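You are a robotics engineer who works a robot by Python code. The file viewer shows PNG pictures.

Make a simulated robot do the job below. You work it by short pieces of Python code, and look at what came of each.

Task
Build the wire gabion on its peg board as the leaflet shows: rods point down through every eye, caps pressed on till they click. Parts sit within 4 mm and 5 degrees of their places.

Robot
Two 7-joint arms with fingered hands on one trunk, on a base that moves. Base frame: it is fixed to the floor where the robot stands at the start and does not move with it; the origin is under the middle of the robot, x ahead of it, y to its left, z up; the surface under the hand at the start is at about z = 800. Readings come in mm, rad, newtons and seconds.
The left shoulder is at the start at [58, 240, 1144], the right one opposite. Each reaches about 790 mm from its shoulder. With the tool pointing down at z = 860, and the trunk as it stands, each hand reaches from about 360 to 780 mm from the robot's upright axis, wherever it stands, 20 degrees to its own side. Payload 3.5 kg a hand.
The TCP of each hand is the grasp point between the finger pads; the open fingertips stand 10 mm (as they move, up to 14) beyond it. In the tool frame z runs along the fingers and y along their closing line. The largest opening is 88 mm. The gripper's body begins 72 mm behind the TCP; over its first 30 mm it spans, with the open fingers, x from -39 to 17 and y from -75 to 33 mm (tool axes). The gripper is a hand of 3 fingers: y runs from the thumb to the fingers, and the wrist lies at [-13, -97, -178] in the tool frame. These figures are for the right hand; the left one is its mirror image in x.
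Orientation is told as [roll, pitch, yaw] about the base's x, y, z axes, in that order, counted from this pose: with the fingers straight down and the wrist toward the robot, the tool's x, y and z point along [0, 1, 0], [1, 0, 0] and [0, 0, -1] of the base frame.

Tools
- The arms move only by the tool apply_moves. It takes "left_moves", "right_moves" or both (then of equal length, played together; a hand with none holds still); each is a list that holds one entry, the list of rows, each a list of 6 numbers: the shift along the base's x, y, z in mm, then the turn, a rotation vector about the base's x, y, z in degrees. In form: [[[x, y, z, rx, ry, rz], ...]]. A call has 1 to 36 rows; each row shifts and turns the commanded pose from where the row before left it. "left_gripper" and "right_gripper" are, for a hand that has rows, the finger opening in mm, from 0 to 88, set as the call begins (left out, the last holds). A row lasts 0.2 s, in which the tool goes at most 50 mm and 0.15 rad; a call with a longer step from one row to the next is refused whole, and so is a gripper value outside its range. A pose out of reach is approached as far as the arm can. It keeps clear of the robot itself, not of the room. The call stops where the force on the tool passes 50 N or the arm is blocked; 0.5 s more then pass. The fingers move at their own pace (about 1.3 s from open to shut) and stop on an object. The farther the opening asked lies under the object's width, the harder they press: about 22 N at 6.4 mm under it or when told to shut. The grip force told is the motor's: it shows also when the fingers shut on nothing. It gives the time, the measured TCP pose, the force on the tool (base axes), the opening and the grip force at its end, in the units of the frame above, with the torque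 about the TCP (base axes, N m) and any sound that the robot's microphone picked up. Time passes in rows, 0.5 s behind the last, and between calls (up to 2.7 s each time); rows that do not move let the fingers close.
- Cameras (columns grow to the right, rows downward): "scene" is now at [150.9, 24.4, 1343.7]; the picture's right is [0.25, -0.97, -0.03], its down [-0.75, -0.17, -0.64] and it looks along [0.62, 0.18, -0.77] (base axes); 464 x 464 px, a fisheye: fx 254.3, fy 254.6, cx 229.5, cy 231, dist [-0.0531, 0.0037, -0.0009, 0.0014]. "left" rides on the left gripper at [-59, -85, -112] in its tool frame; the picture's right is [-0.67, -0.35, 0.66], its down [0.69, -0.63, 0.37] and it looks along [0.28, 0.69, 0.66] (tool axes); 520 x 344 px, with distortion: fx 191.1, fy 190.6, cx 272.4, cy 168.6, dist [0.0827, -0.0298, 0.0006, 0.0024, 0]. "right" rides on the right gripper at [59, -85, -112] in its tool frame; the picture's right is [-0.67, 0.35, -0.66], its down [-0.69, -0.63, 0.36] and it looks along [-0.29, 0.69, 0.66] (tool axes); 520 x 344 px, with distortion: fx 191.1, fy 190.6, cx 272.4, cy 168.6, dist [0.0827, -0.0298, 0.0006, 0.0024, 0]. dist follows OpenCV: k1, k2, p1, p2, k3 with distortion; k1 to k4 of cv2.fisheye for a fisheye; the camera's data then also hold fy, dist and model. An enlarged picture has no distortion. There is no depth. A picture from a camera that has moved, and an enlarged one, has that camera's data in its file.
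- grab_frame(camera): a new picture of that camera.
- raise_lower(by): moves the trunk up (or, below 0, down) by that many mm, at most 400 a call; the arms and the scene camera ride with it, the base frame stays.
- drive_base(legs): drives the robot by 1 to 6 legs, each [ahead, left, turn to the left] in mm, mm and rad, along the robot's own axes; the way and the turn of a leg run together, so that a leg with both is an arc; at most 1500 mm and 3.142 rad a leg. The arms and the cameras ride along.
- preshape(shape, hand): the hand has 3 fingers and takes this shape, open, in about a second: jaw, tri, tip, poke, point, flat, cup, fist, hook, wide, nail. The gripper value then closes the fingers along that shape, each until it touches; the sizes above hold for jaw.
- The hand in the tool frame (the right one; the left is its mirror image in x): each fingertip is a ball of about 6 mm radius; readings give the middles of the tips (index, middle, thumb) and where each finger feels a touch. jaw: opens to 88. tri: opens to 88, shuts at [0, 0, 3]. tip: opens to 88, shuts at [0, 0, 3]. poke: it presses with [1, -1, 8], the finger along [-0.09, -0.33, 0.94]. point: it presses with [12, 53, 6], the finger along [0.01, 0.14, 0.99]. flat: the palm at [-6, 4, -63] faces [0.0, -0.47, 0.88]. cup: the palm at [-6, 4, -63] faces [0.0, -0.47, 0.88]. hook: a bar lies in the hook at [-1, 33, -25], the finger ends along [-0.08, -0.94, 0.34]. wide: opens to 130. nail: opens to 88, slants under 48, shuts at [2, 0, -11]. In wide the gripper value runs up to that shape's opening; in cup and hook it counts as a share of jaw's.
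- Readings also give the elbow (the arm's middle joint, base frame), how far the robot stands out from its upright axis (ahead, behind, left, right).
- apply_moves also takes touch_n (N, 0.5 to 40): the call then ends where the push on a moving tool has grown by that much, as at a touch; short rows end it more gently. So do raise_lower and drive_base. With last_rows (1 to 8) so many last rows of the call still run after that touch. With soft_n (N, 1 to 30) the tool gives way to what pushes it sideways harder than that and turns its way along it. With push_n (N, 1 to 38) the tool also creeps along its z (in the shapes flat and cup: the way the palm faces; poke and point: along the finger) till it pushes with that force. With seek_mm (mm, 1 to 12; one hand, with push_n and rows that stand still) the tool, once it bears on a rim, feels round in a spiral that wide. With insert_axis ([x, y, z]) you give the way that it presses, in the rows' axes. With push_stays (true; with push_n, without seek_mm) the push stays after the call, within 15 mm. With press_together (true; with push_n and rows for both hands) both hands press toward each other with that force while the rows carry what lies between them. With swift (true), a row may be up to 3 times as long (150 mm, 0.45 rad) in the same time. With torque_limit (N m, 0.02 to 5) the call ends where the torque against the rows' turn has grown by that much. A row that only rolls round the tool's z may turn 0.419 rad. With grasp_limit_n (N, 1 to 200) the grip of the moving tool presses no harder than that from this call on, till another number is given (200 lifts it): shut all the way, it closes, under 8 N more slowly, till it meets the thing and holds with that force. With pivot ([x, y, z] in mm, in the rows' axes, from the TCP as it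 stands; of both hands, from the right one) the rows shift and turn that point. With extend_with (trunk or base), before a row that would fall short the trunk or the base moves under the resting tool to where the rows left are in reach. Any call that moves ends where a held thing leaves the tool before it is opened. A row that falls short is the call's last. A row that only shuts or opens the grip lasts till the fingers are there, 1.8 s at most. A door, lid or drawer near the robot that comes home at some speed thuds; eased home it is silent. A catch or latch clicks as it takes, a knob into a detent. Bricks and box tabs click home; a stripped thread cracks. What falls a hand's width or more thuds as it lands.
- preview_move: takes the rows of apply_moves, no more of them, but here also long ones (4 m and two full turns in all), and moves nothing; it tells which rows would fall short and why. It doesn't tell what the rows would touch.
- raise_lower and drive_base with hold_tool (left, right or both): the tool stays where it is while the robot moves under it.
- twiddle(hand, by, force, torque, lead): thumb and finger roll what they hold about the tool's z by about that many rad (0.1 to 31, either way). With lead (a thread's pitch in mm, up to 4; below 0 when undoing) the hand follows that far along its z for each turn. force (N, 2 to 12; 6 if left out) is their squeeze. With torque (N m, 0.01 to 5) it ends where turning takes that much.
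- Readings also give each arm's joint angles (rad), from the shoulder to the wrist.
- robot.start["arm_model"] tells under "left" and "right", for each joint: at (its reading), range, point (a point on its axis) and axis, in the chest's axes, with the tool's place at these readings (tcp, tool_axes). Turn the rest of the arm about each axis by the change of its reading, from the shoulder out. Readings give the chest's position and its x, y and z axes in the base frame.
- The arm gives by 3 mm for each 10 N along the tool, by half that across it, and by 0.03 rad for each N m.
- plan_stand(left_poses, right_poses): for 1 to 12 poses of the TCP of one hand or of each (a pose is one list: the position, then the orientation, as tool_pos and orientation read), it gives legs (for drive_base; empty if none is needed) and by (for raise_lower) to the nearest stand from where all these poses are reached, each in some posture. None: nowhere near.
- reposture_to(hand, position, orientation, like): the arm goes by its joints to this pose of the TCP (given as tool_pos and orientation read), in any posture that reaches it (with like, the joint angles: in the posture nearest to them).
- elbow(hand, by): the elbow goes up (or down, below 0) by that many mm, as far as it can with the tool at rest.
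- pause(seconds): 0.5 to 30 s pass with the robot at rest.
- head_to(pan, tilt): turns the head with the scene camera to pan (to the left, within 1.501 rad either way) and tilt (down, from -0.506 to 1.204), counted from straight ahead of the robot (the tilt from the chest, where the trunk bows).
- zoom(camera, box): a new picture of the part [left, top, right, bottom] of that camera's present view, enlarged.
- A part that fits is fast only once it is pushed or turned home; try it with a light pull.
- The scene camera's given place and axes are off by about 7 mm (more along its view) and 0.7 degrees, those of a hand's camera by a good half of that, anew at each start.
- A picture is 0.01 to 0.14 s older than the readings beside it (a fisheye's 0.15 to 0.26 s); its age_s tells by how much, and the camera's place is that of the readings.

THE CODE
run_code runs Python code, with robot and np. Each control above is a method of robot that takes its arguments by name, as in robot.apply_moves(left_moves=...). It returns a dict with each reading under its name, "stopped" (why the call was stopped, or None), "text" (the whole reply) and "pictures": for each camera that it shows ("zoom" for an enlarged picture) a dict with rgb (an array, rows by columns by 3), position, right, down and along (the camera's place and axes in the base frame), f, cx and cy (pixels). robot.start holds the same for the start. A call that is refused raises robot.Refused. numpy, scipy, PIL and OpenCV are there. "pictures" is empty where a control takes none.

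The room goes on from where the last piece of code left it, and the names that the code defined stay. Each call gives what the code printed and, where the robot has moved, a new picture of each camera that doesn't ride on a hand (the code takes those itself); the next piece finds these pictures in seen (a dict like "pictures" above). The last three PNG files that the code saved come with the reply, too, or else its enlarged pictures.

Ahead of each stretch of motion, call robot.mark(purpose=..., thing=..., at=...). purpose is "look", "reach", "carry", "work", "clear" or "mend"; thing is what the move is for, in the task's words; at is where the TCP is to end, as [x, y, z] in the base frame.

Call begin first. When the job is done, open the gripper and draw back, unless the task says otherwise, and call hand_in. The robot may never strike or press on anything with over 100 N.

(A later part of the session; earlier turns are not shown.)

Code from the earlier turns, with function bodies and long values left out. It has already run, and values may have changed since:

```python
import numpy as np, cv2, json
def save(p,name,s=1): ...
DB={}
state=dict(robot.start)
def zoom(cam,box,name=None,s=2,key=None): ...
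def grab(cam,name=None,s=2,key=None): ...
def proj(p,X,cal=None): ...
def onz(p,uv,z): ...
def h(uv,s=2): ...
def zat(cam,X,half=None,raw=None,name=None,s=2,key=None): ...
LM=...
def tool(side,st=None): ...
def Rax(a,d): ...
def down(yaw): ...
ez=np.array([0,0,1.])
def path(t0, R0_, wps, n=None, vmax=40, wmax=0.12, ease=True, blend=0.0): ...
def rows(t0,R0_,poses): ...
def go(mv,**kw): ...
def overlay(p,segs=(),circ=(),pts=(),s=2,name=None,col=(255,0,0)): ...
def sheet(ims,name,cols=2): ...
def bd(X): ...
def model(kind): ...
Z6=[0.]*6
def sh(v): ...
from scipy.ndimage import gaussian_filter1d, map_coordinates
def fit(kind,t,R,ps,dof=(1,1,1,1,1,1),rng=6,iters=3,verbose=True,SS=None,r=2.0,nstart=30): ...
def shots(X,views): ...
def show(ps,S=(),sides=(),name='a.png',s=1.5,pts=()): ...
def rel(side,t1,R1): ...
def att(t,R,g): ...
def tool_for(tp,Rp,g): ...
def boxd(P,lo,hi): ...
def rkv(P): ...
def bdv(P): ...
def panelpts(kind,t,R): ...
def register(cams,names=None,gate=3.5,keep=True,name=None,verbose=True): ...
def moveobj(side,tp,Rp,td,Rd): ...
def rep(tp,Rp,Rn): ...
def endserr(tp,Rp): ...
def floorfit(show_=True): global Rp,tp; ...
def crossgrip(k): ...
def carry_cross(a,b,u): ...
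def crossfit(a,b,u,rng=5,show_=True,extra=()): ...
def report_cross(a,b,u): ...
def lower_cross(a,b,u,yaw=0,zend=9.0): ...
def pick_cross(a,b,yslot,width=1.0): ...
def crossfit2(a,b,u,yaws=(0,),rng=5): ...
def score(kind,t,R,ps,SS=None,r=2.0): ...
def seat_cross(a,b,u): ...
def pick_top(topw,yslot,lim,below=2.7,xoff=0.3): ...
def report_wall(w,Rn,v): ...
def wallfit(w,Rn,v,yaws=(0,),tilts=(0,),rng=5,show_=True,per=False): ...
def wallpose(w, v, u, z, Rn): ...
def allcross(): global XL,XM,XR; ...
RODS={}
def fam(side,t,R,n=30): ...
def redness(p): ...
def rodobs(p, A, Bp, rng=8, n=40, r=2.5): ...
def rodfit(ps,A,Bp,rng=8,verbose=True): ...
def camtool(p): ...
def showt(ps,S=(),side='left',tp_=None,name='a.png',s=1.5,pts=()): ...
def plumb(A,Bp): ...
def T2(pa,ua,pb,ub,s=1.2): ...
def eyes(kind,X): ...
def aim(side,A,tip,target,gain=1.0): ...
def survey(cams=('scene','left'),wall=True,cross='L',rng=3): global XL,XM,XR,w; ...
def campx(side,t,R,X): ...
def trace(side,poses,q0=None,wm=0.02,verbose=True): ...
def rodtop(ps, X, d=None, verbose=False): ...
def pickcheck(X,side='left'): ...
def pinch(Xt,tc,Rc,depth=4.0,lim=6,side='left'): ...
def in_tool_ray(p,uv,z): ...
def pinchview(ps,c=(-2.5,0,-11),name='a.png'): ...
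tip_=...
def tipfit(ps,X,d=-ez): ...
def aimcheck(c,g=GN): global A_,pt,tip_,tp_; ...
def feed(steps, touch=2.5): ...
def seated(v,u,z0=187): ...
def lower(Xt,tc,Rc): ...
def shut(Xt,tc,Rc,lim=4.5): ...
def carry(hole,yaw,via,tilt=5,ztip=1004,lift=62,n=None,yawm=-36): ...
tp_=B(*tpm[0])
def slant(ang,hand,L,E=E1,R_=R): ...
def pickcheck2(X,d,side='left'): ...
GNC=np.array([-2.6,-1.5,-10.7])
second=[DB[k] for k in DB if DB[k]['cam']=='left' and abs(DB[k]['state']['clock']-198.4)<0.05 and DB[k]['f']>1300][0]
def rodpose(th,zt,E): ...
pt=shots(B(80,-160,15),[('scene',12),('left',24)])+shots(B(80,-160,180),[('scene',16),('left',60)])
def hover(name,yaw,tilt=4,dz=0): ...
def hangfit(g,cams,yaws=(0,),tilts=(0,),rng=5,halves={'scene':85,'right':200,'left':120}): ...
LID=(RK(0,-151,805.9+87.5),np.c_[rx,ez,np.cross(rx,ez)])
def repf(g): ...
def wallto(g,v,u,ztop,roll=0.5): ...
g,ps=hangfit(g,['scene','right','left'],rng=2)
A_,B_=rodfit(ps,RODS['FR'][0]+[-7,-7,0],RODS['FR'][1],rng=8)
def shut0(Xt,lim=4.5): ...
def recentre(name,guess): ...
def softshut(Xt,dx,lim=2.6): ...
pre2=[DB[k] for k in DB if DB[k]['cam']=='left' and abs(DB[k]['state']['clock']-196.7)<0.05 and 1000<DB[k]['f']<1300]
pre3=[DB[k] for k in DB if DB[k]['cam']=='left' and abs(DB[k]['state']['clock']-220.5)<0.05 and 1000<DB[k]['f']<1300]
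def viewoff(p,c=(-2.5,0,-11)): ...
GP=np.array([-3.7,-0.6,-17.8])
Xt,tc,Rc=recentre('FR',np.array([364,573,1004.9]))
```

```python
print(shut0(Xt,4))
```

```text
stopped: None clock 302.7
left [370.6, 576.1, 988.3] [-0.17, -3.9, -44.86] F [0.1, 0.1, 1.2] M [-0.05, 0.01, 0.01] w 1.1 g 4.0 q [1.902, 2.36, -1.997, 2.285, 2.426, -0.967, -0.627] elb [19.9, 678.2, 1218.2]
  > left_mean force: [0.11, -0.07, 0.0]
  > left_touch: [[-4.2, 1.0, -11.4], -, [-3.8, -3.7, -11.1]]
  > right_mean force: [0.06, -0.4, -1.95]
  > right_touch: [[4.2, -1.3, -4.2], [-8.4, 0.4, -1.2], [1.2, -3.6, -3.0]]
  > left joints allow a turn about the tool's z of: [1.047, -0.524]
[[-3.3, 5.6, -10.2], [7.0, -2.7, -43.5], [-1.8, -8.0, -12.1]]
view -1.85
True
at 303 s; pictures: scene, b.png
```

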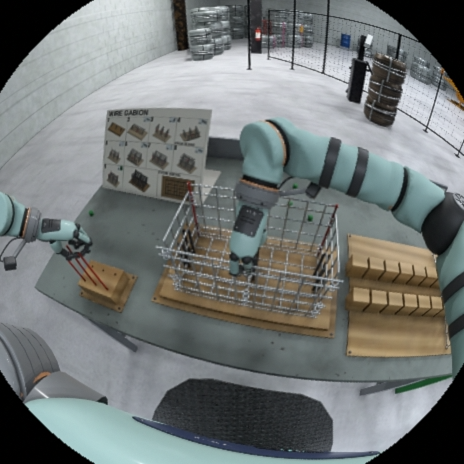

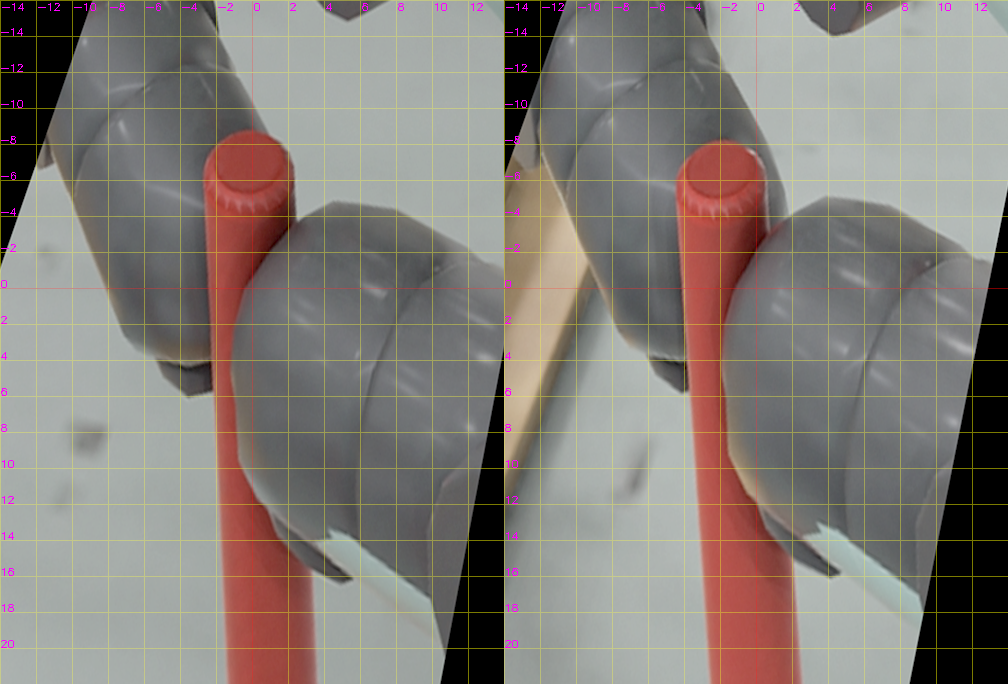

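```python
t,R=tool('left')
r=go({'left_moves':[[sh(R@[-1.5,0,0]),sh(R@[-1.3,0,0]),Z6]]}); print(state['left_fingertips'])
p=zat('left',Xt-8*ez,half=30); print('view',viewoff(p)); pinchview([second,p],name='b.png')
ps=shots(RODS['FR'][1]+95*ez,[('scene',30),('left',80)]); A,Bq=rodfit(ps,Xt,RODS['FR'][1],rng=8); print(A)
```

```text
stopped: None clock 303.5
left [368.2, 574.8, 988.3] [-0.17, -3.9, -44.86] F [-0.3, 2.1, 0.6] M [0.02, 0.03, 0.01] w 1.3 g 3.9 q [1.897, 2.367, -1.991, 2.297, 2.423, -0.967, -0.621] elb [15.4, 675.4, 1216.7]
  > left_touch: [[-4.6, 0.7, -11.6], -, [-3.2, -3.5, -9.5]]
  > right_touch: [[3.9, -1.3, -3.2], [-8.0, 0.7, -2.6], [0.6, -4.7, -2.7]]
  > left joints allow a turn about the tool's z of: [0.873, -0.524]
[[-3.2, 5.1, -11.4], [7.1, -2.5, -46.0], [-1.8, -8.0, -12.1]]
view -1.55
n [38, 36] rms 0.06 width 4.4 lean [-1.1 -2.3]
[ 363.3  571.1 1005.5]
at 304 s; pictures: scene, b.png
```

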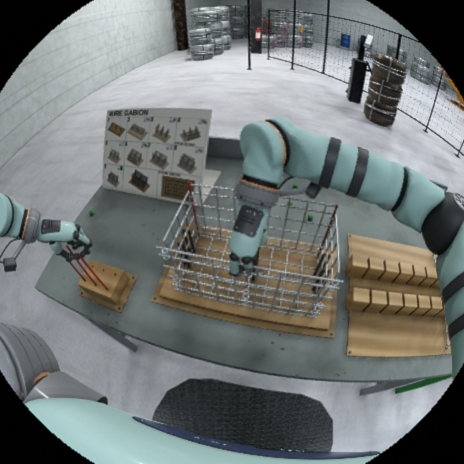

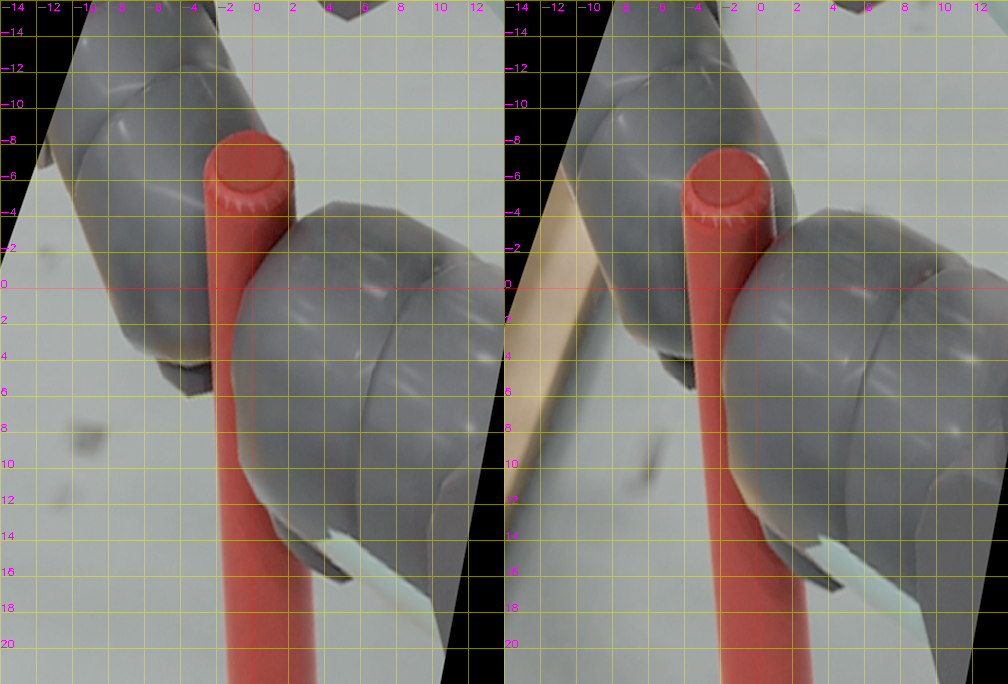

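```python
r=go({'left_moves':[[sh(R@[-1.3,0,0]),sh(R@[-1.2,0,0]),Z6]]}); print(state['left_fingertips'])
p=zat('left',Xt-8*ez,half=30); print('view',viewoff(p)); pinchview([second,p],name='b.png')
```

```text
stopped: None clock 304.2
left [366.6, 571.2, 988.0] [-0.17, -3.9, -44.86] F [0.1, 3.3, -0.7] M [-0.05, -0.02, -0.01] w 1.2 g 4.1 q [1.895, 2.372, -1.988, 2.306, 2.419, -0.965, -0.616] elb [15.3, 673.1, 1214.7]
  > left_touch: [[-3.3, 0.8, -10.9], -, [-3.0, -3.8, -9.9]]
  > right_touch: [[3.8, -1.4, -4.3], [-8.1, 0.7, -2.6], [0.5, -4.3, -3.1]]
  > left joints allow a turn about the tool's z of: [1.047, -0.524]
[[-3.2, 5.1, -11.4], [7.1, -2.5, -46.0], [-2.4, -8.9, -11.2]]
view -0.25
at 304 s; pictures: scene, b.png
```

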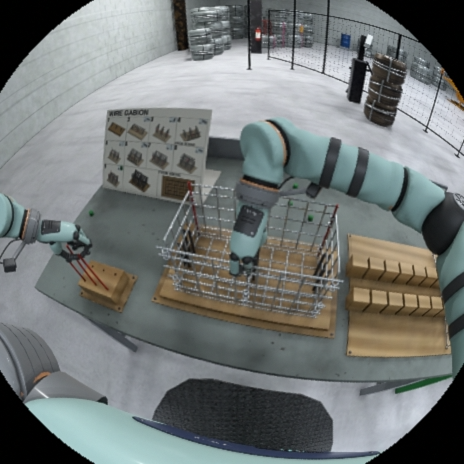

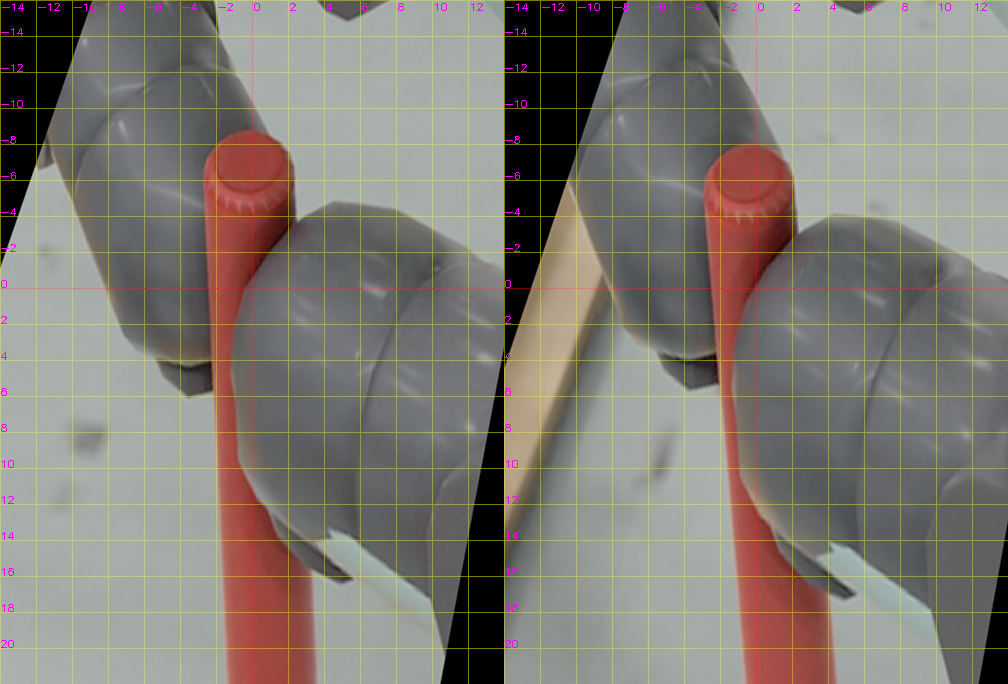

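```python
GN=np.array([-2.9,-0.8,-17.0])
def carry2(hole,yaw,plumbshift,via=None,tilt=5.5,ztip=1001,yawm=-38,pre=None):
    t,R=tool('left'); Rf=down(yaw)@Rax([1,0,0],-tilt); Rm=down(yawm)@Rax([1,0,0],-tilt)
    tg=np.array([hole[0],hole[1],ztip+199])-Rf@GN; t1=t+plumbshift
    poses=([(t+pre,R)] if pre is not None else [])+[(t+plumbshift*0.6,R),(t1+3*ez,R),(t1+14*ez,R),(t1+34*ez,R),(t1+60*ez,R)]
    v=np.array([*(via if via is not None else (t1[:2]+(tg-t1)[:2]*0.55)),tg[2]+2])
    rest=path(t1+60*ez,R,[(v,Rm),(tg,Rf)],vmax=34,blend=0.5,ease=False); a=rest[-2][0]; b=rest[-1][0]
    poses+=rest[:-1]+[(a+(b-a)*0.6,Rf),(a+(b-a)*0.9,Rf),(b,Rf)]
    P=np.array([p[0] for p in poses]); print(np.c_[bd(P)[:,:2],P[:,2]-199-GN[2]].round(0).tolist())
    return {'left_moves':[rows(t,R,poses)]}
robot.mark(purpose='carry',thing='first front rod',at=[456,427,992])
t,R=tool('left')
mv=carry2(LM['hFL'],-45,np.array([4.2,7.6,0]),pre=R@[-0.6,0,0]); pv=robot.preview_move(**mv)['text']; print(pv)
```

```text
[[-154.0, 313.0, 806.0], [-151.0, 317.0, 806.0], [-149.0, 320.0, 809.0], [-149.0, 320.0, 820.0], [-149.0, 320.0, 840.0], [-149.0, 320.0, 866.0], [-142.0, 304.0, 891.0], [-134.0, 288.0, 916.0], [-127.0, 272.0, 942.0], [-119.0, 255.0, 967.0], [-112.0, 239.0, 992.0], [-102.0, 216.0, 1003.0], [-89.0, 188.0, 1002.0], [-81.0, 171.0, 1001.0], [-78.0, 163.0, 1001.0], [-76.0, 160.0, 1001.0]]
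every row is in reach
left fingertips at the last pose, as now bent (base frame): [[458.0, 421.0, 1194.0], [457.0, 436.0, 1228.0], [449.0, 431.0, 1193.0]]
at 304 s; pictures: scene
```

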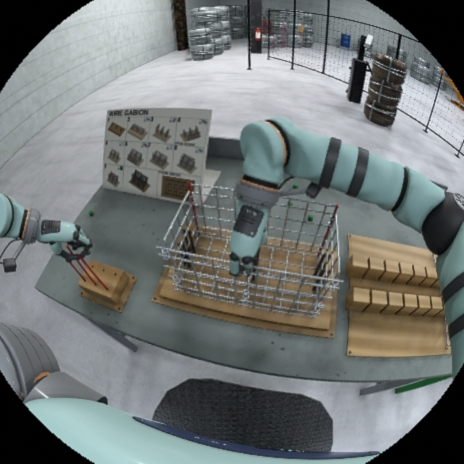

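```python
r=go(mv); print(state['left_fingertips'])
def aimcheck(cams=('scene','left'),extra=()):
    global A_,tip_,tp_,pt
    register(list(cams)+list(extra),verbose=False)
    t,R=tool('left'); A=t+R@GN; ps=shots(A-110*ez,[('scene',70),('left',90)])
    A_,Bq=rodfit(ps,A,A-188*ez,rng=14); d=(Bq-A_)/np.linalg.norm(Bq-A_); tip_=A_+d*199
    pt=shots(tip_-8*ez,[('scene',18),('left',24)]+[(c,40) for c in extra]); tp_,e=tipfit(pt,tip_+ez,d)
    print('top',bd(A_),'by reading',bd(A),'line tip',bd(tip_),'tip',None if tp_ is None else bd(tp_),e)
    show(pt,[],s=1.2,pts=[tp_] if tp_ is not None else [])
    p=zat('left',t+R@GNC,half=30); print('view',viewoff(p))
aimcheck(extra=('right',))
g,_=hangfit(g,['scene','right','left'],rng=2); repf(g); survey(wall=False,cross='L',cams=('scene','left','right'),rng=2)
```

```text
stopped: stopped in row 11 (left hand): the held thing left the tool; the commanded pose is now the measured one clock 306.7
left [394.2, 535.8, 1118.9] [-0.4, -4.64, -40.97] F [0.2, -0.3, 0.1] M [0.02, 0.02, 0.03] w 0.0 g 3.6 q [1.925, 2.272, -1.508, 2.283, 2.599, -1.234, -0.105] elb [39.9, 685.0, 1240.6]
  > right_touch: [[4.8, -0.5, -4.1], [-8.0, 1.3, -1.2], [1.5, -4.4, -2.7]]
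  > left joints allow a turn about the tool's z of: [0.349, -0.698]
  > heard: thud
  > stopped in row 11 (left hand): the held thing left the tool; the commanded pose is now the measured one
[[-3.4, 3.9, -10.8], [7.1, -2.5, -46.0], [-2.3, -6.7, -11.8]]
few obs 0
top [-132.9  274.8  316.3] by reading [-132.9  274.8  316.3] line tip [-132.9  274.8  117.3] tip None None
view None
score 0.136
bottom [-0.4  0.1  4.3] top [  0.5   0.1 172.3] rot [-0.03, 0.3, 0.43]
   eyes [[0.9, 0.2], [1.5, 0.2], [-0.3, 0.2], [0.4, 0.2], [-1.5, 0.1], [-0.8, 0.2]] [-160. -160.    0.    0.  160.  160.]
L eyes [[-0.0, 0.0], [-0.3, 0.1], [-0.0, 0.1], [-0.3, 0.1]] [ 46.9 126.9  47.5 127.5]
at 308 s; pictures: scene, a.png
```

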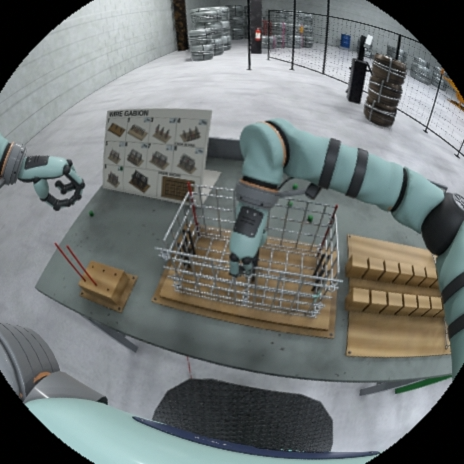

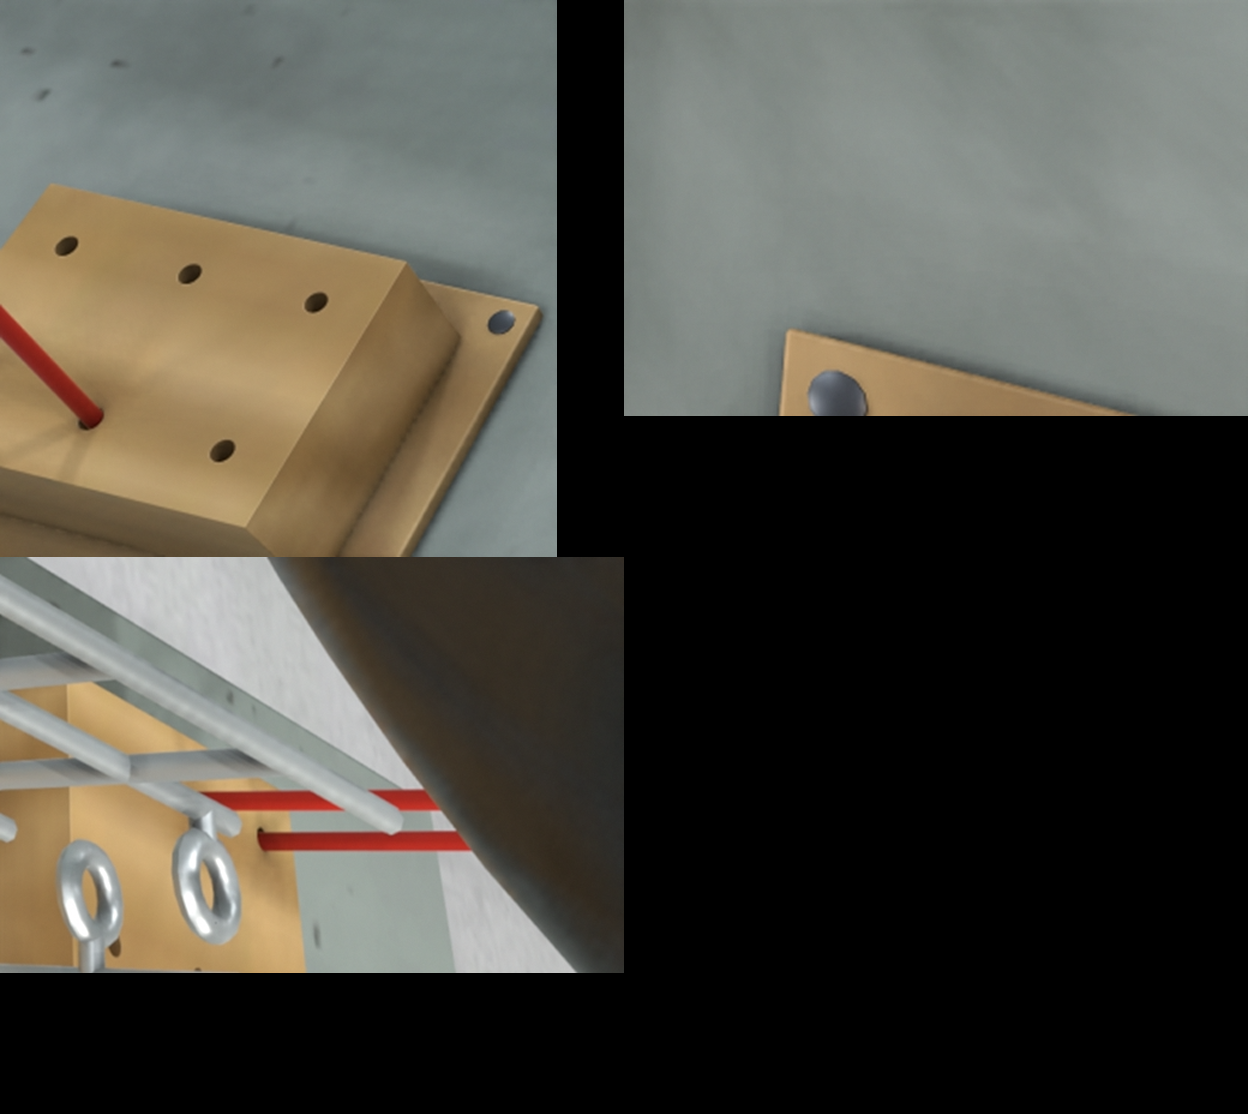

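```python
a=grab('scene'); save(a,'s.png',2)
p1=zoom('scene',[150,325,230,405],'a.png',2)
b=grab('left'); c=grab('right'); sheet([overlay(b,s=1.5),overlay(c,s=1.5)],'h.png',cols=2)
print(state['text'])
```

```text
clock: 306.7
left_tool_pos: [394.2, 535.8, 1118.9]
left_orientation: [-0.007, -0.081, -0.715]
left_ft_force: [0.2, -0.3, 0.1]
left_wrist_torque: [0.02, 0.02, 0.03]
left_grip_width: 0.0
left_grasp_force: 3.6
left_shape: nail
left_fingertips: [[-3.4, 3.9, -10.8], [7.1, -2.5, -46.0], [-2.3, -6.7, -11.8]]
left_joint angles: [1.925, 2.272, -1.508, 2.283, 2.599, -1.234, -0.105]
left_elbow: [39.9, 685.0, 1240.6]
right_tool_pos: [456.0, 263.2, 984.3]
right_orientation: [-0.004, -0.001, 2.989]
right_ft_force: [-0.2, 0.5, -2.1]
right_wrist_torque: [0.01, 0.02, -0.01]
right_grip_width: 0.0
right_grasp_force: 6.6
right_shape: jaw
right_fingertips: [[5.1, 1.7, 3.4], [-8.9, 2.1, 1.8], [0.0, -5.6, 2.2]]
right_touch: [[4.8, -0.5, -4.1], [-8.0, 1.3, -1.2], [1.5, -4.4, -2.7]]
right_joint angles: [1.662, 0.394, -1.251, 1.424, -1.559, 1.895, 0.995]
right_elbow: [486.5, -20.2, 1159.8]
left joints allow a turn about the tool's z of: [0.349, -0.698]
trunk travel left (down, up): [-229.0, 226.0]
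robot x, y, heading: [92.3, 165.7, 0.091]
stands out: [521.0, 250.0, 591.0, 305.0]
chest position: [107.3, 170.0, 1151.0]
chest axes: [[0.9864, 0.0896, -0.1375], [-0.0908, 0.9959, -0.0022], [0.1367, 0.0147, 0.9905]]
head pan, tilt: [0.251, 0.733]
heard: thud
stopped in row 11 (left hand): the held thing left the tool; the commanded pose is now the measured one
at 308 s; pictures: s.png, a.png, h.png
```

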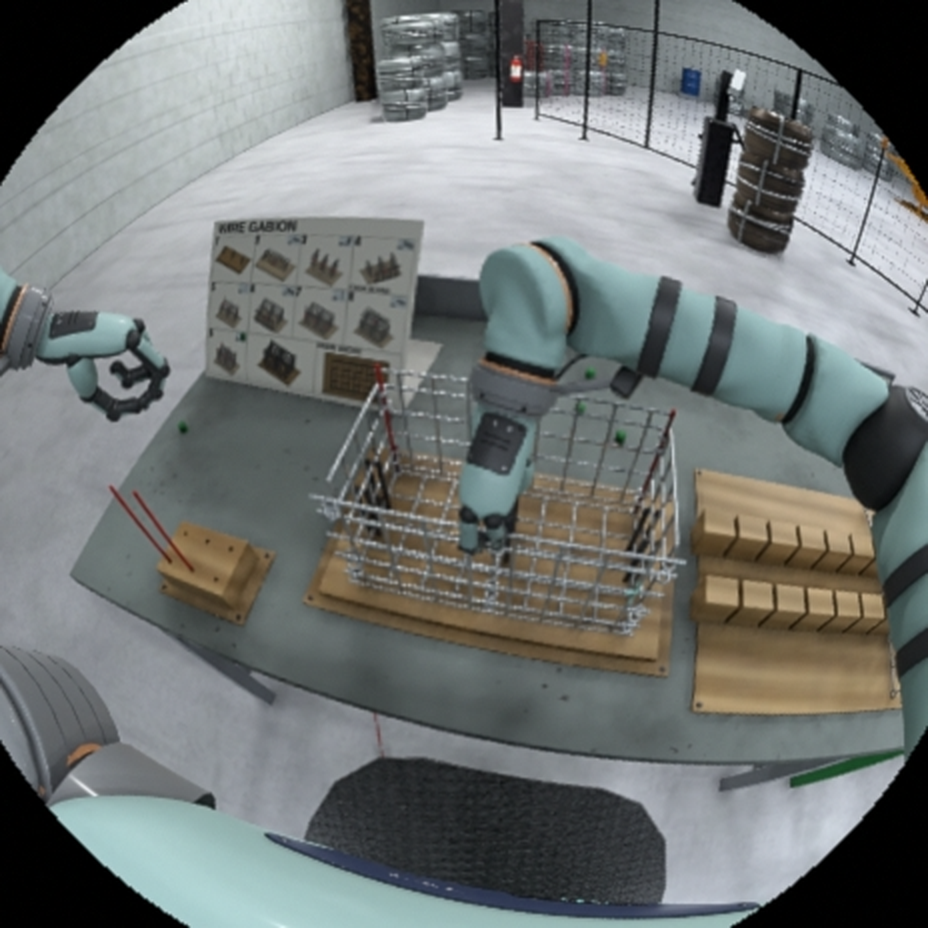

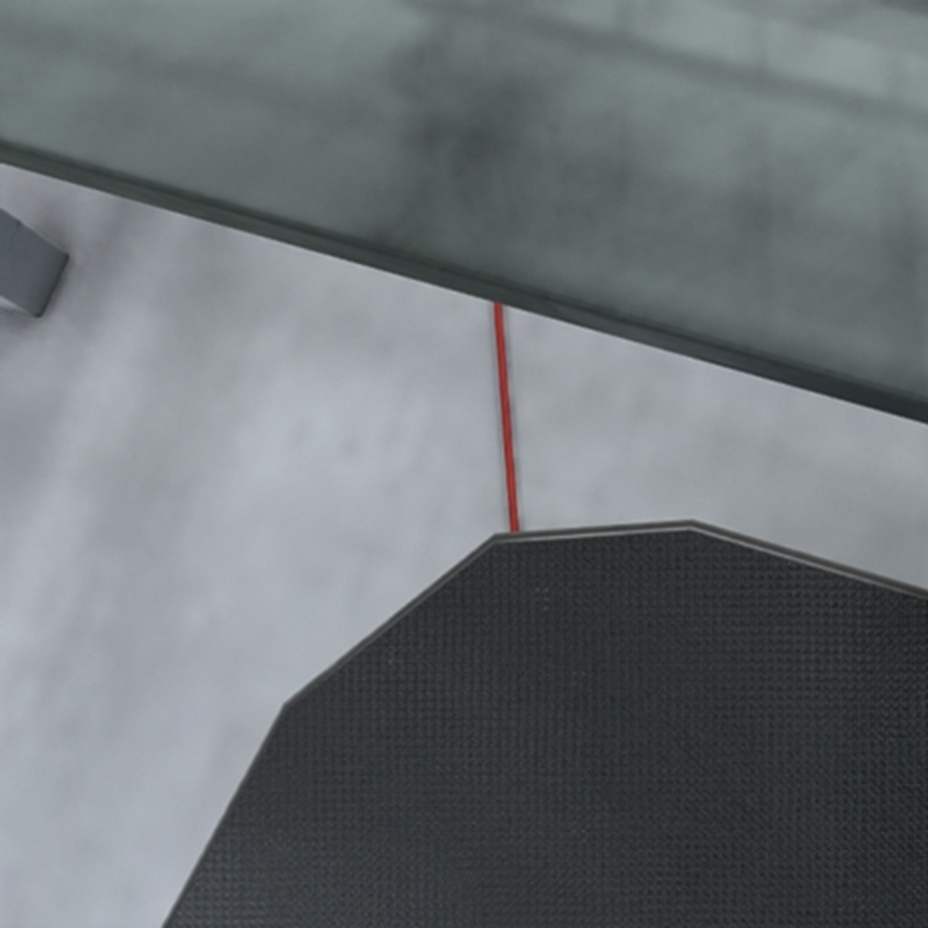

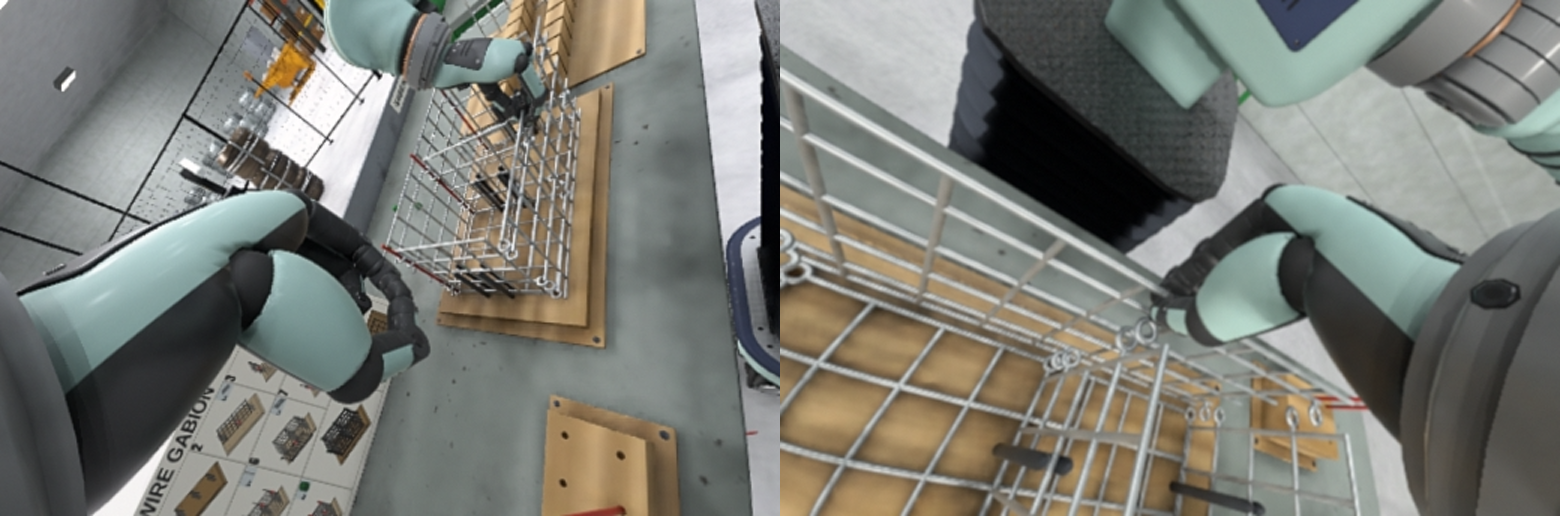

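```python
Fa=onz(p1,h((498,304)),2.5)[0]; Fb=onz(p1,h((514,530)),2.5)[0]; print(Fa,Fb,np.linalg.norm(Fa-Fb))
pl=zoom('left',[470,260,519,320],'b.png',2); print(onz(b,np.array([503.5,288.5]),2.5))
for z in(10,50,100,150,200,250,300):
    for o in ([0,0,0],[0,0.5,0],[0,-0.5,0]):
        try:
            r_=robot.plan_stand(left_poses=[[340,520,z]+o]); print(z,o,r_['text'][:200].replace('\n',' | '))
        except Exception as e: print(z,o,'ERR',e)
```

```text
[402.2 541.4   2.5] [294.2 478.2   2.5] 125.1488311542095
[[281.6 474.    2.5]]
10 [0, 0, 0] legs: None | by: None
10 [0, 0.5, 0] legs: None | by: None
10 [0, -0.5, 0] legs: None | by: None
50 [0, 0, 0] legs: None | by: None
50 [0, 0.5, 0] legs: None | by: None
50 [0, -0.5, 0] legs: None | by: None
100 [0, 0, 0] legs: None | by: None
100 [0, 0.5, 0] legs: None | by: None
100 [0, -0.5, 0] legs: None | by: None
150 [0, 0, 0] legs: None | by: None
150 [0, 0.5, 0] legs: None | by: None
150 [0, -0.5, 0] legs: None | by: None
200 [0, 0, 0] legs: [[0.0, 75.0, 0.0]] | by: -200.0
200 [0, 0.5, 0] legs: [[0.0, 75.0, 0.0]] | by: -200.0
200 [0, -0.5, 0] legs: None | by: None
250 [0, 0, 0] legs: [[0.0, 75.0, 0.0]] | by: -200.0
250 [0, 0.5, 0] legs: [[0.0, 75.0, 0.0]] | by: -200.0
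250 [0, -0.5, 0] legs: [[-75.0, 75.0, 0.0]] | by: -200.0
300 [0, 0, 0] legs: [] | by: -200.0
300 [0, 0.5, 0] legs: [] | by: -200.0
300 [0, -0.5, 0] legs: [[-75.0, 75.0, 0.0]] | by: -200.0
at 308 s; pictures: scene, b.png
```

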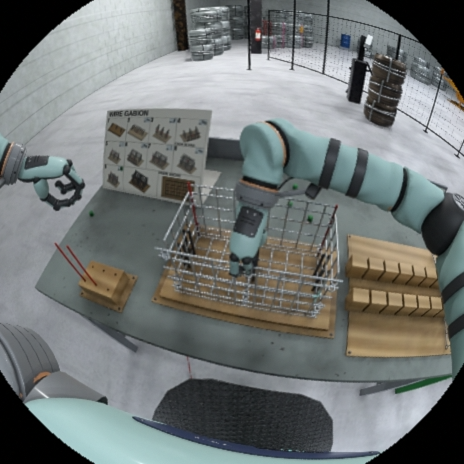

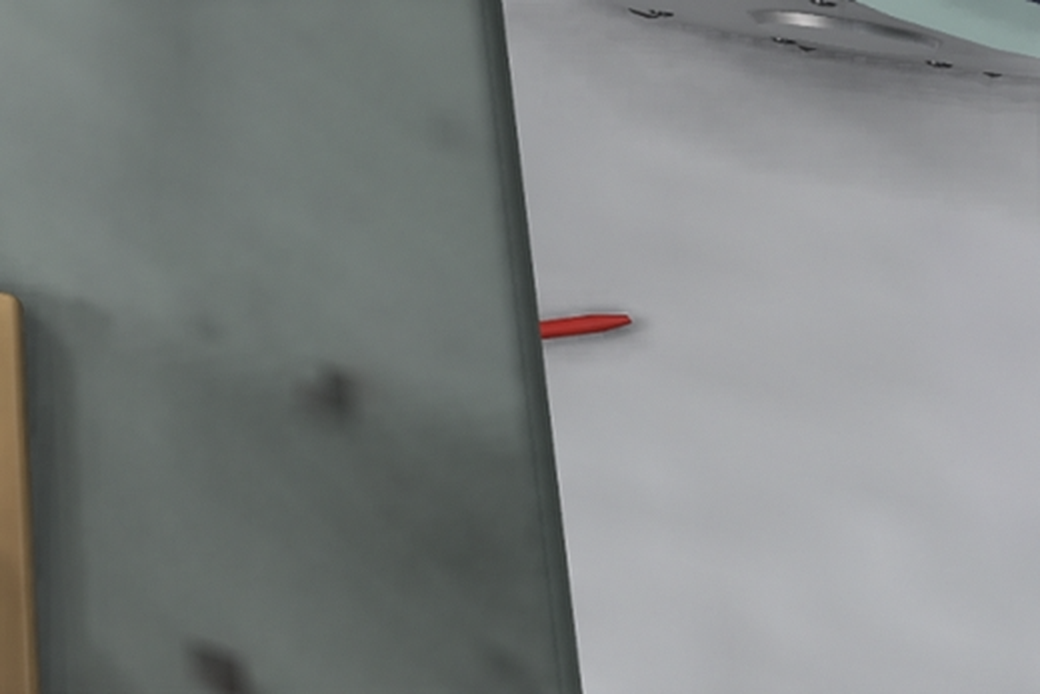

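```python
st0=robot.start; print({k:st0[k] for k in st0 if k in('trunk travel left (down, up)','chest position','chest axes','stands out','head pan, tilt')})
sv=set()
for k,p in DB.items():
    st=p.get('state')
    if not st: continue
    key=(round(st['chest position'][2]/3),round(st['chest axes'][0][2]*100))
    if key in sv: continue
    sv.add(key); print(st['clock'],st['chest position'],st['chest axes'][0],st['trunk travel left (down, up)'])
for z in(130,150,165,180):
    for o in([0,-0.3,0],[0,-0.5,0],[0,0.3,0],[0,0.5,0],[0,0.5,1.57],[0,0.5,-1.57]):
        r_=robot.plan_stand(left_poses=[[150,480,z]+o]); 
        if r_['legs'] is not None: print(z,o,r_['text'][:100].replace('\n',' | '))
pl=zoom('scene',[70,300,160,390],'a.png',2); pr=zoom('scene',[340,340,460,460],'b.png',2)
```

```text
{'trunk travel left (down, up)': [-225.0, 230.0], 'stands out': [481.0, 230.0, 604.0, 322.0], 'chest position': [13.2, 2.6, 1147.4], 'chest axes': [[0.9899, -0.0002, -0.1421], [0.0, 1.0, -0.0016], [0.1421, 0.0015, 0.9899]], 'head pan, tilt': [0.251, 0.733]}
0.0 [13.2, 2.6, 1147.4] [0.9899, -0.0002, -0.1421] [-225.0, 230.0]
2.2 [109.1, 171.0, 1147.8] [0.9857, 0.0896, -0.1426] [-225.0, 230.0]
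134.4 [110.9, 170.2, 1145.4] [0.9853, 0.0896, -0.1451] [-225.0, 230.0]
228.7 [109.0, 166.9, 1151.3] [0.9861, 0.0901, -0.1394] [-225.0, 229.0]
165 [0, 0.3, 0] legs: [[-75.0, 75.0, 0.0]] | by: -200.0
165 [0, 0.5, 0] legs: [[0.0, 0.0, 0.262]] | by: -200.0
165 [0, 0.5, 1.57] legs: [[-75.0, 75.0, 0.0]] | by: -200.0
165 [0, 0.5, -1.57] legs: [] | by: -200.0
180 [0, 0.3, 0] legs: [[0.0, 0.0, 0.262]] | by: -200.0
180 [0, 0.5, 0] legs: [[0.0, 0.0, 0.262]] | by: -200.0
180 [0, 0.5, 1.57] legs: [[-75.0, 75.0, 0.0]] | by: -200.0
180 [0, 0.5, -1.57] legs: [] | by: -200.0
at 308 s; pictures: scene, a.png, b.png
```

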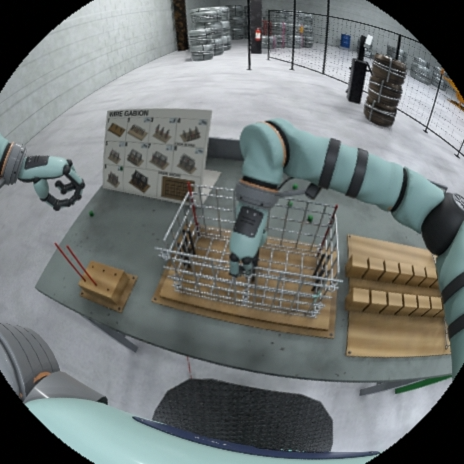

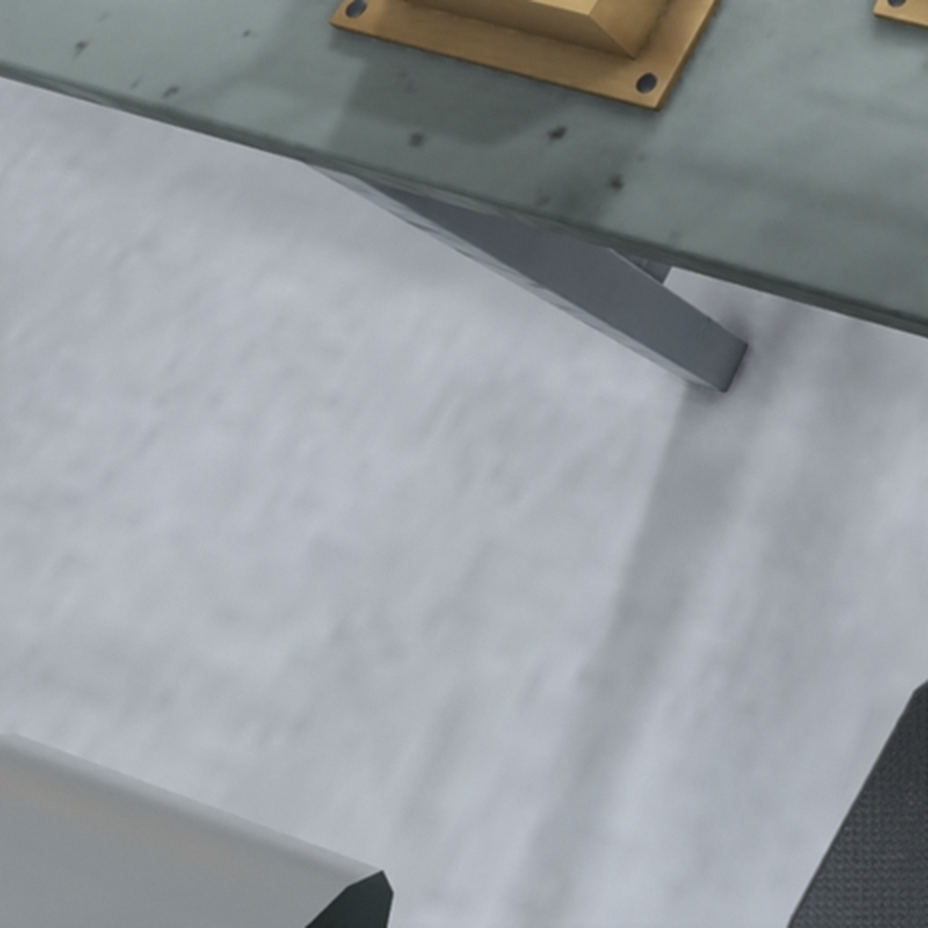

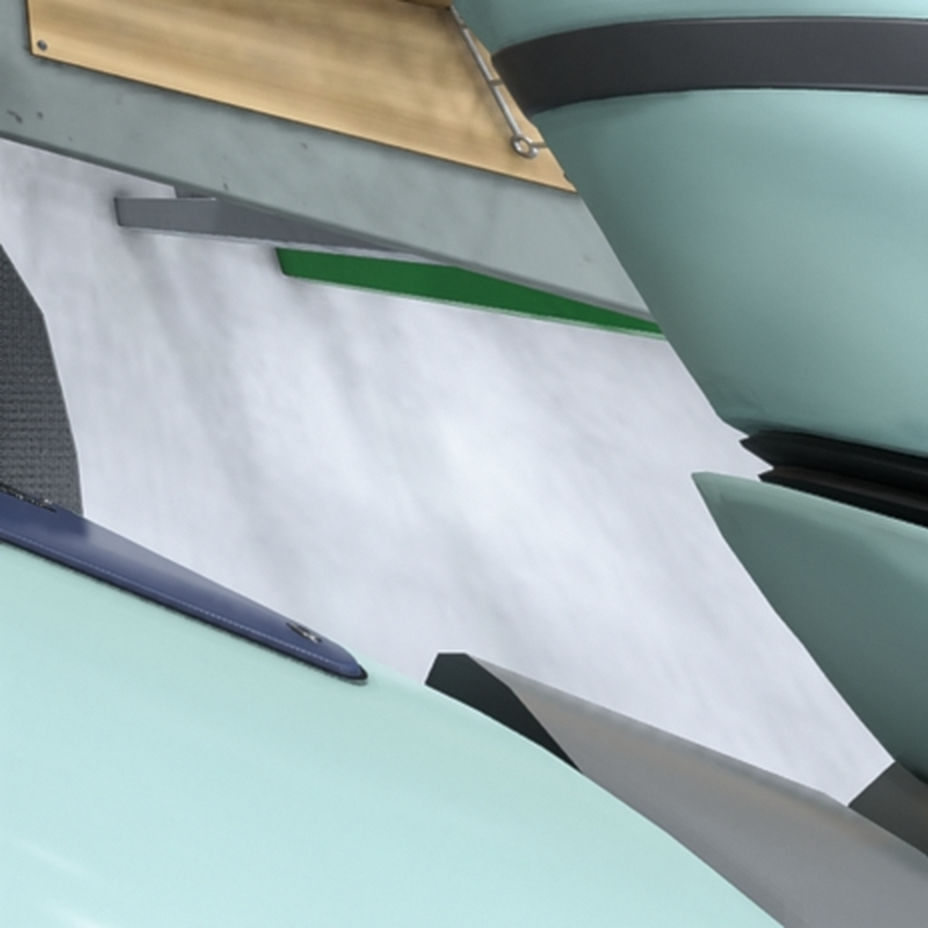

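```python
ps=grab('scene','s.png',2); pl=grab('left','l.png',2); pr=grab('right','r.png',2)
print({k:v for k,v in state.items() if k not in('text','pictures','arm_model')})
print(RODS); print(LM); print(LID); print(GP,GNC,GN)
```

```text
{'stopped': 'stopped in row 11 (left hand): the held thing left the tool; the commanded pose is now the measured one', 'clock': 306.7, 'left_tool_pos': [394.2, 535.8, 1118.9], 'left_orientation': [-0.007, -0.081, -0.715], 'left_ft_force': [0.2, -0.3, 0.1], 'left_wrist_torque': [0.02, 0.02, 0.03], 'left_grip_width': 0.0, 'left_grasp_force': 3.6, 'left_shape': 'nail', 'left_fingertips': [[-3.4, 3.9, -10.8], [7.1, -2.5, -46.0], [-2.3, -6.7, -11.8]], 'left_joint angles': [1.925, 2.272, -1.508, 2.283, 2.599, -1.234, -0.105], 'left_elbow': [39.9, 685.0, 1240.6], 'right_tool_pos': [456.0, 263.2, 984.3], 'right_orientation': [-0.004, -0.001, 2.989], 'right_ft_force': [-0.2, 0.5, -2.1], 'right_wrist_torque': [0.01, 0.02, -0.01], 'right_grip_width': 0.0, 'right_grasp_force': 6.6, 'right_shape': 'jaw', 'right_fingertips': [[5.1, 1.7, 3.4], [-8.9, 2.1, 1.8], [0.0, -5.6, 2.2]], 'right_joint angles': [1.662, 0.394, -1.251, 1.424, -1.559, 1.895, 0.995], 'right_elbow': [486.5, -20.2, 1159.8], 'trunk travel left (down, up)': [-229.0, 226.0], 'robot x, y, heading': [92.3, 165.7, 0.091], 'stands out': [521.0, 250.0, 591.0, 305.0], 'chest position': [107.3, 170.0, 1151.0], 'chest axes': [[0.9864, 0.0896, -0.1375], [-0.0908, 0.9959, -0.0022], [0.1367, 0.0147, 0.9905]], 'head pan, tilt': [0.251, 0.733], 'stand': 1, "left joints allow a turn about the tool's z of": [0.349, -0.698], 'left_mean force': [0.11, -0.07, 0.0], 'left_touch': [[-3.3, 0.8, -10.9], None, [-3.0, -3.8, -9.9]], 'right_mean force': [0.06, -0.4, -1.95], 'stopped in row 3 (left hand)': 'the held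 thing left the tool; the commanded pose is now the measured one', "right joints allow a turn about the tool's z of": [1.745, -4.712], 'right_touch': [[4.8, -0.5, -4.1], [-8.0, 1.3, -1.2], [1.5, -4.4, -2.7]], 'stopped in row 8 (left hand)': "the force on the tool changed by as much as was asked; the commanded pose now lies on the row's line, as far along as the tool got", 'stopped in row 9 (left hand)': 'the held thing left the tool; the commanded pose is now the measured one', 'stopped in row 2 (left hand)': 'the held thing left the tool; the commanded pose is now the measured one', 'heard': 'thud', 'stopped in row 11 (left hand)': 'the held thing left the tool; the commanded pose is now the measured one'}
{'BR': (array([ 414.9,  583. , 1005.1]), array([412.1, 582.4, 850.4])), 'BM': (array([ 411.4,  622.9, 1004.9]), array([408.4, 622.2, 850.1])), 'BL': (array([ 407.8,  662.8, 1004.9]), array([405.3, 662.1, 849.6])), 'FR': (array([ 366.7,  573.2, 1004.9]), array([366.5, 577.7, 850.2])), 'FM': (array([ 369.4,  617.5, 1004.8]), array([363.6, 618.3, 850. ])), 'FL': (array([ 362.8,  658.6, 1005. ]), array([359.9, 658.3, 849.5]))}
{'hFL': array([453.7, 425.5, 819.5]), 'hFM': array([467.9, 266.1, 819.5]), 'hFR': array([482.2, 106.7, 819.5]), 'hBL': array([613.1, 439.7, 819.5]), 'hBM': array([627.3, 280.4, 819.5]), 'hBR': array([641.6, 121. , 819.5]), 'sFL': array([407.1, 473.6, 805.8]), 'sFR': array([445.3,  51.6, 805.8]), 'sBL': array([650.1, 495.6, 805.8]), 'sBR': array([687.3,  73.3, 805.8]), 'rFL': array([409.6,  -3.2, 805.9]), 'rFR': array([ 441.9, -355.4,  805.8]), 'rBL': array([751.4,  27.6, 805.9]), 'c1': array([883.5, 344.2, 807.8]), 'c2': array([911.1, 223.5, 808. ]), 'c3': array([819.5, 227.6, 808. ]), 'c4': array([781.2, 156.7, 808. ]), 'c5': array([979.3, 364.8, 808.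 ]), 'pL1': array([512. , 436.7, 914.3]), 'pL2': array([513.9, 423.2, 914.3]), 'pL3': array([551.4, 440.1, 914.3]), 'pL4': array([552.8, 426.5, 914.3]), 'pM1': array([526.5, 278. , 914.3]), 'pM2': array([527.5, 264.5, 914.3]), 'pM3': array([565.3, 281.4, 914.2]), 'pM4': array([566.5, 267.4, 914.3]), 'pR1': array([540.6, 118.8, 914.2]), 'pR2': array([542. , 105.4, 914.2]), 'pR3': array([579.8, 122.7, 914.2]), 'pR4': array([581.1, 109.2, 914.2]), 'rBR': array([ 764.1, -303.6,  825. ]), 'bFL': array([333.3, 682.8, 805.8]), 'bFR': array([345.2, 549.5, 805.8]), 'bBR': array([438.4, 557.8, 805.9]), 'bBL': array([416.8, 676.7, 825. ]), 'c6': array([591.8, 851.2, 807.9])}
(array([ 610.3, -314.3,  893.4]), array([[ 1. ,  0. ,  0.1],
       [ 0.1,  0. , -1. ],
       [ 0. ,  1. ,  0. ]]))
[ -3.7  -0.6 -17.8] [ -2.6  -1.5 -10.7] [ -2.9  -0.8 -17. ]
at 308 s; pictures: s.png, l.png, r.png
```

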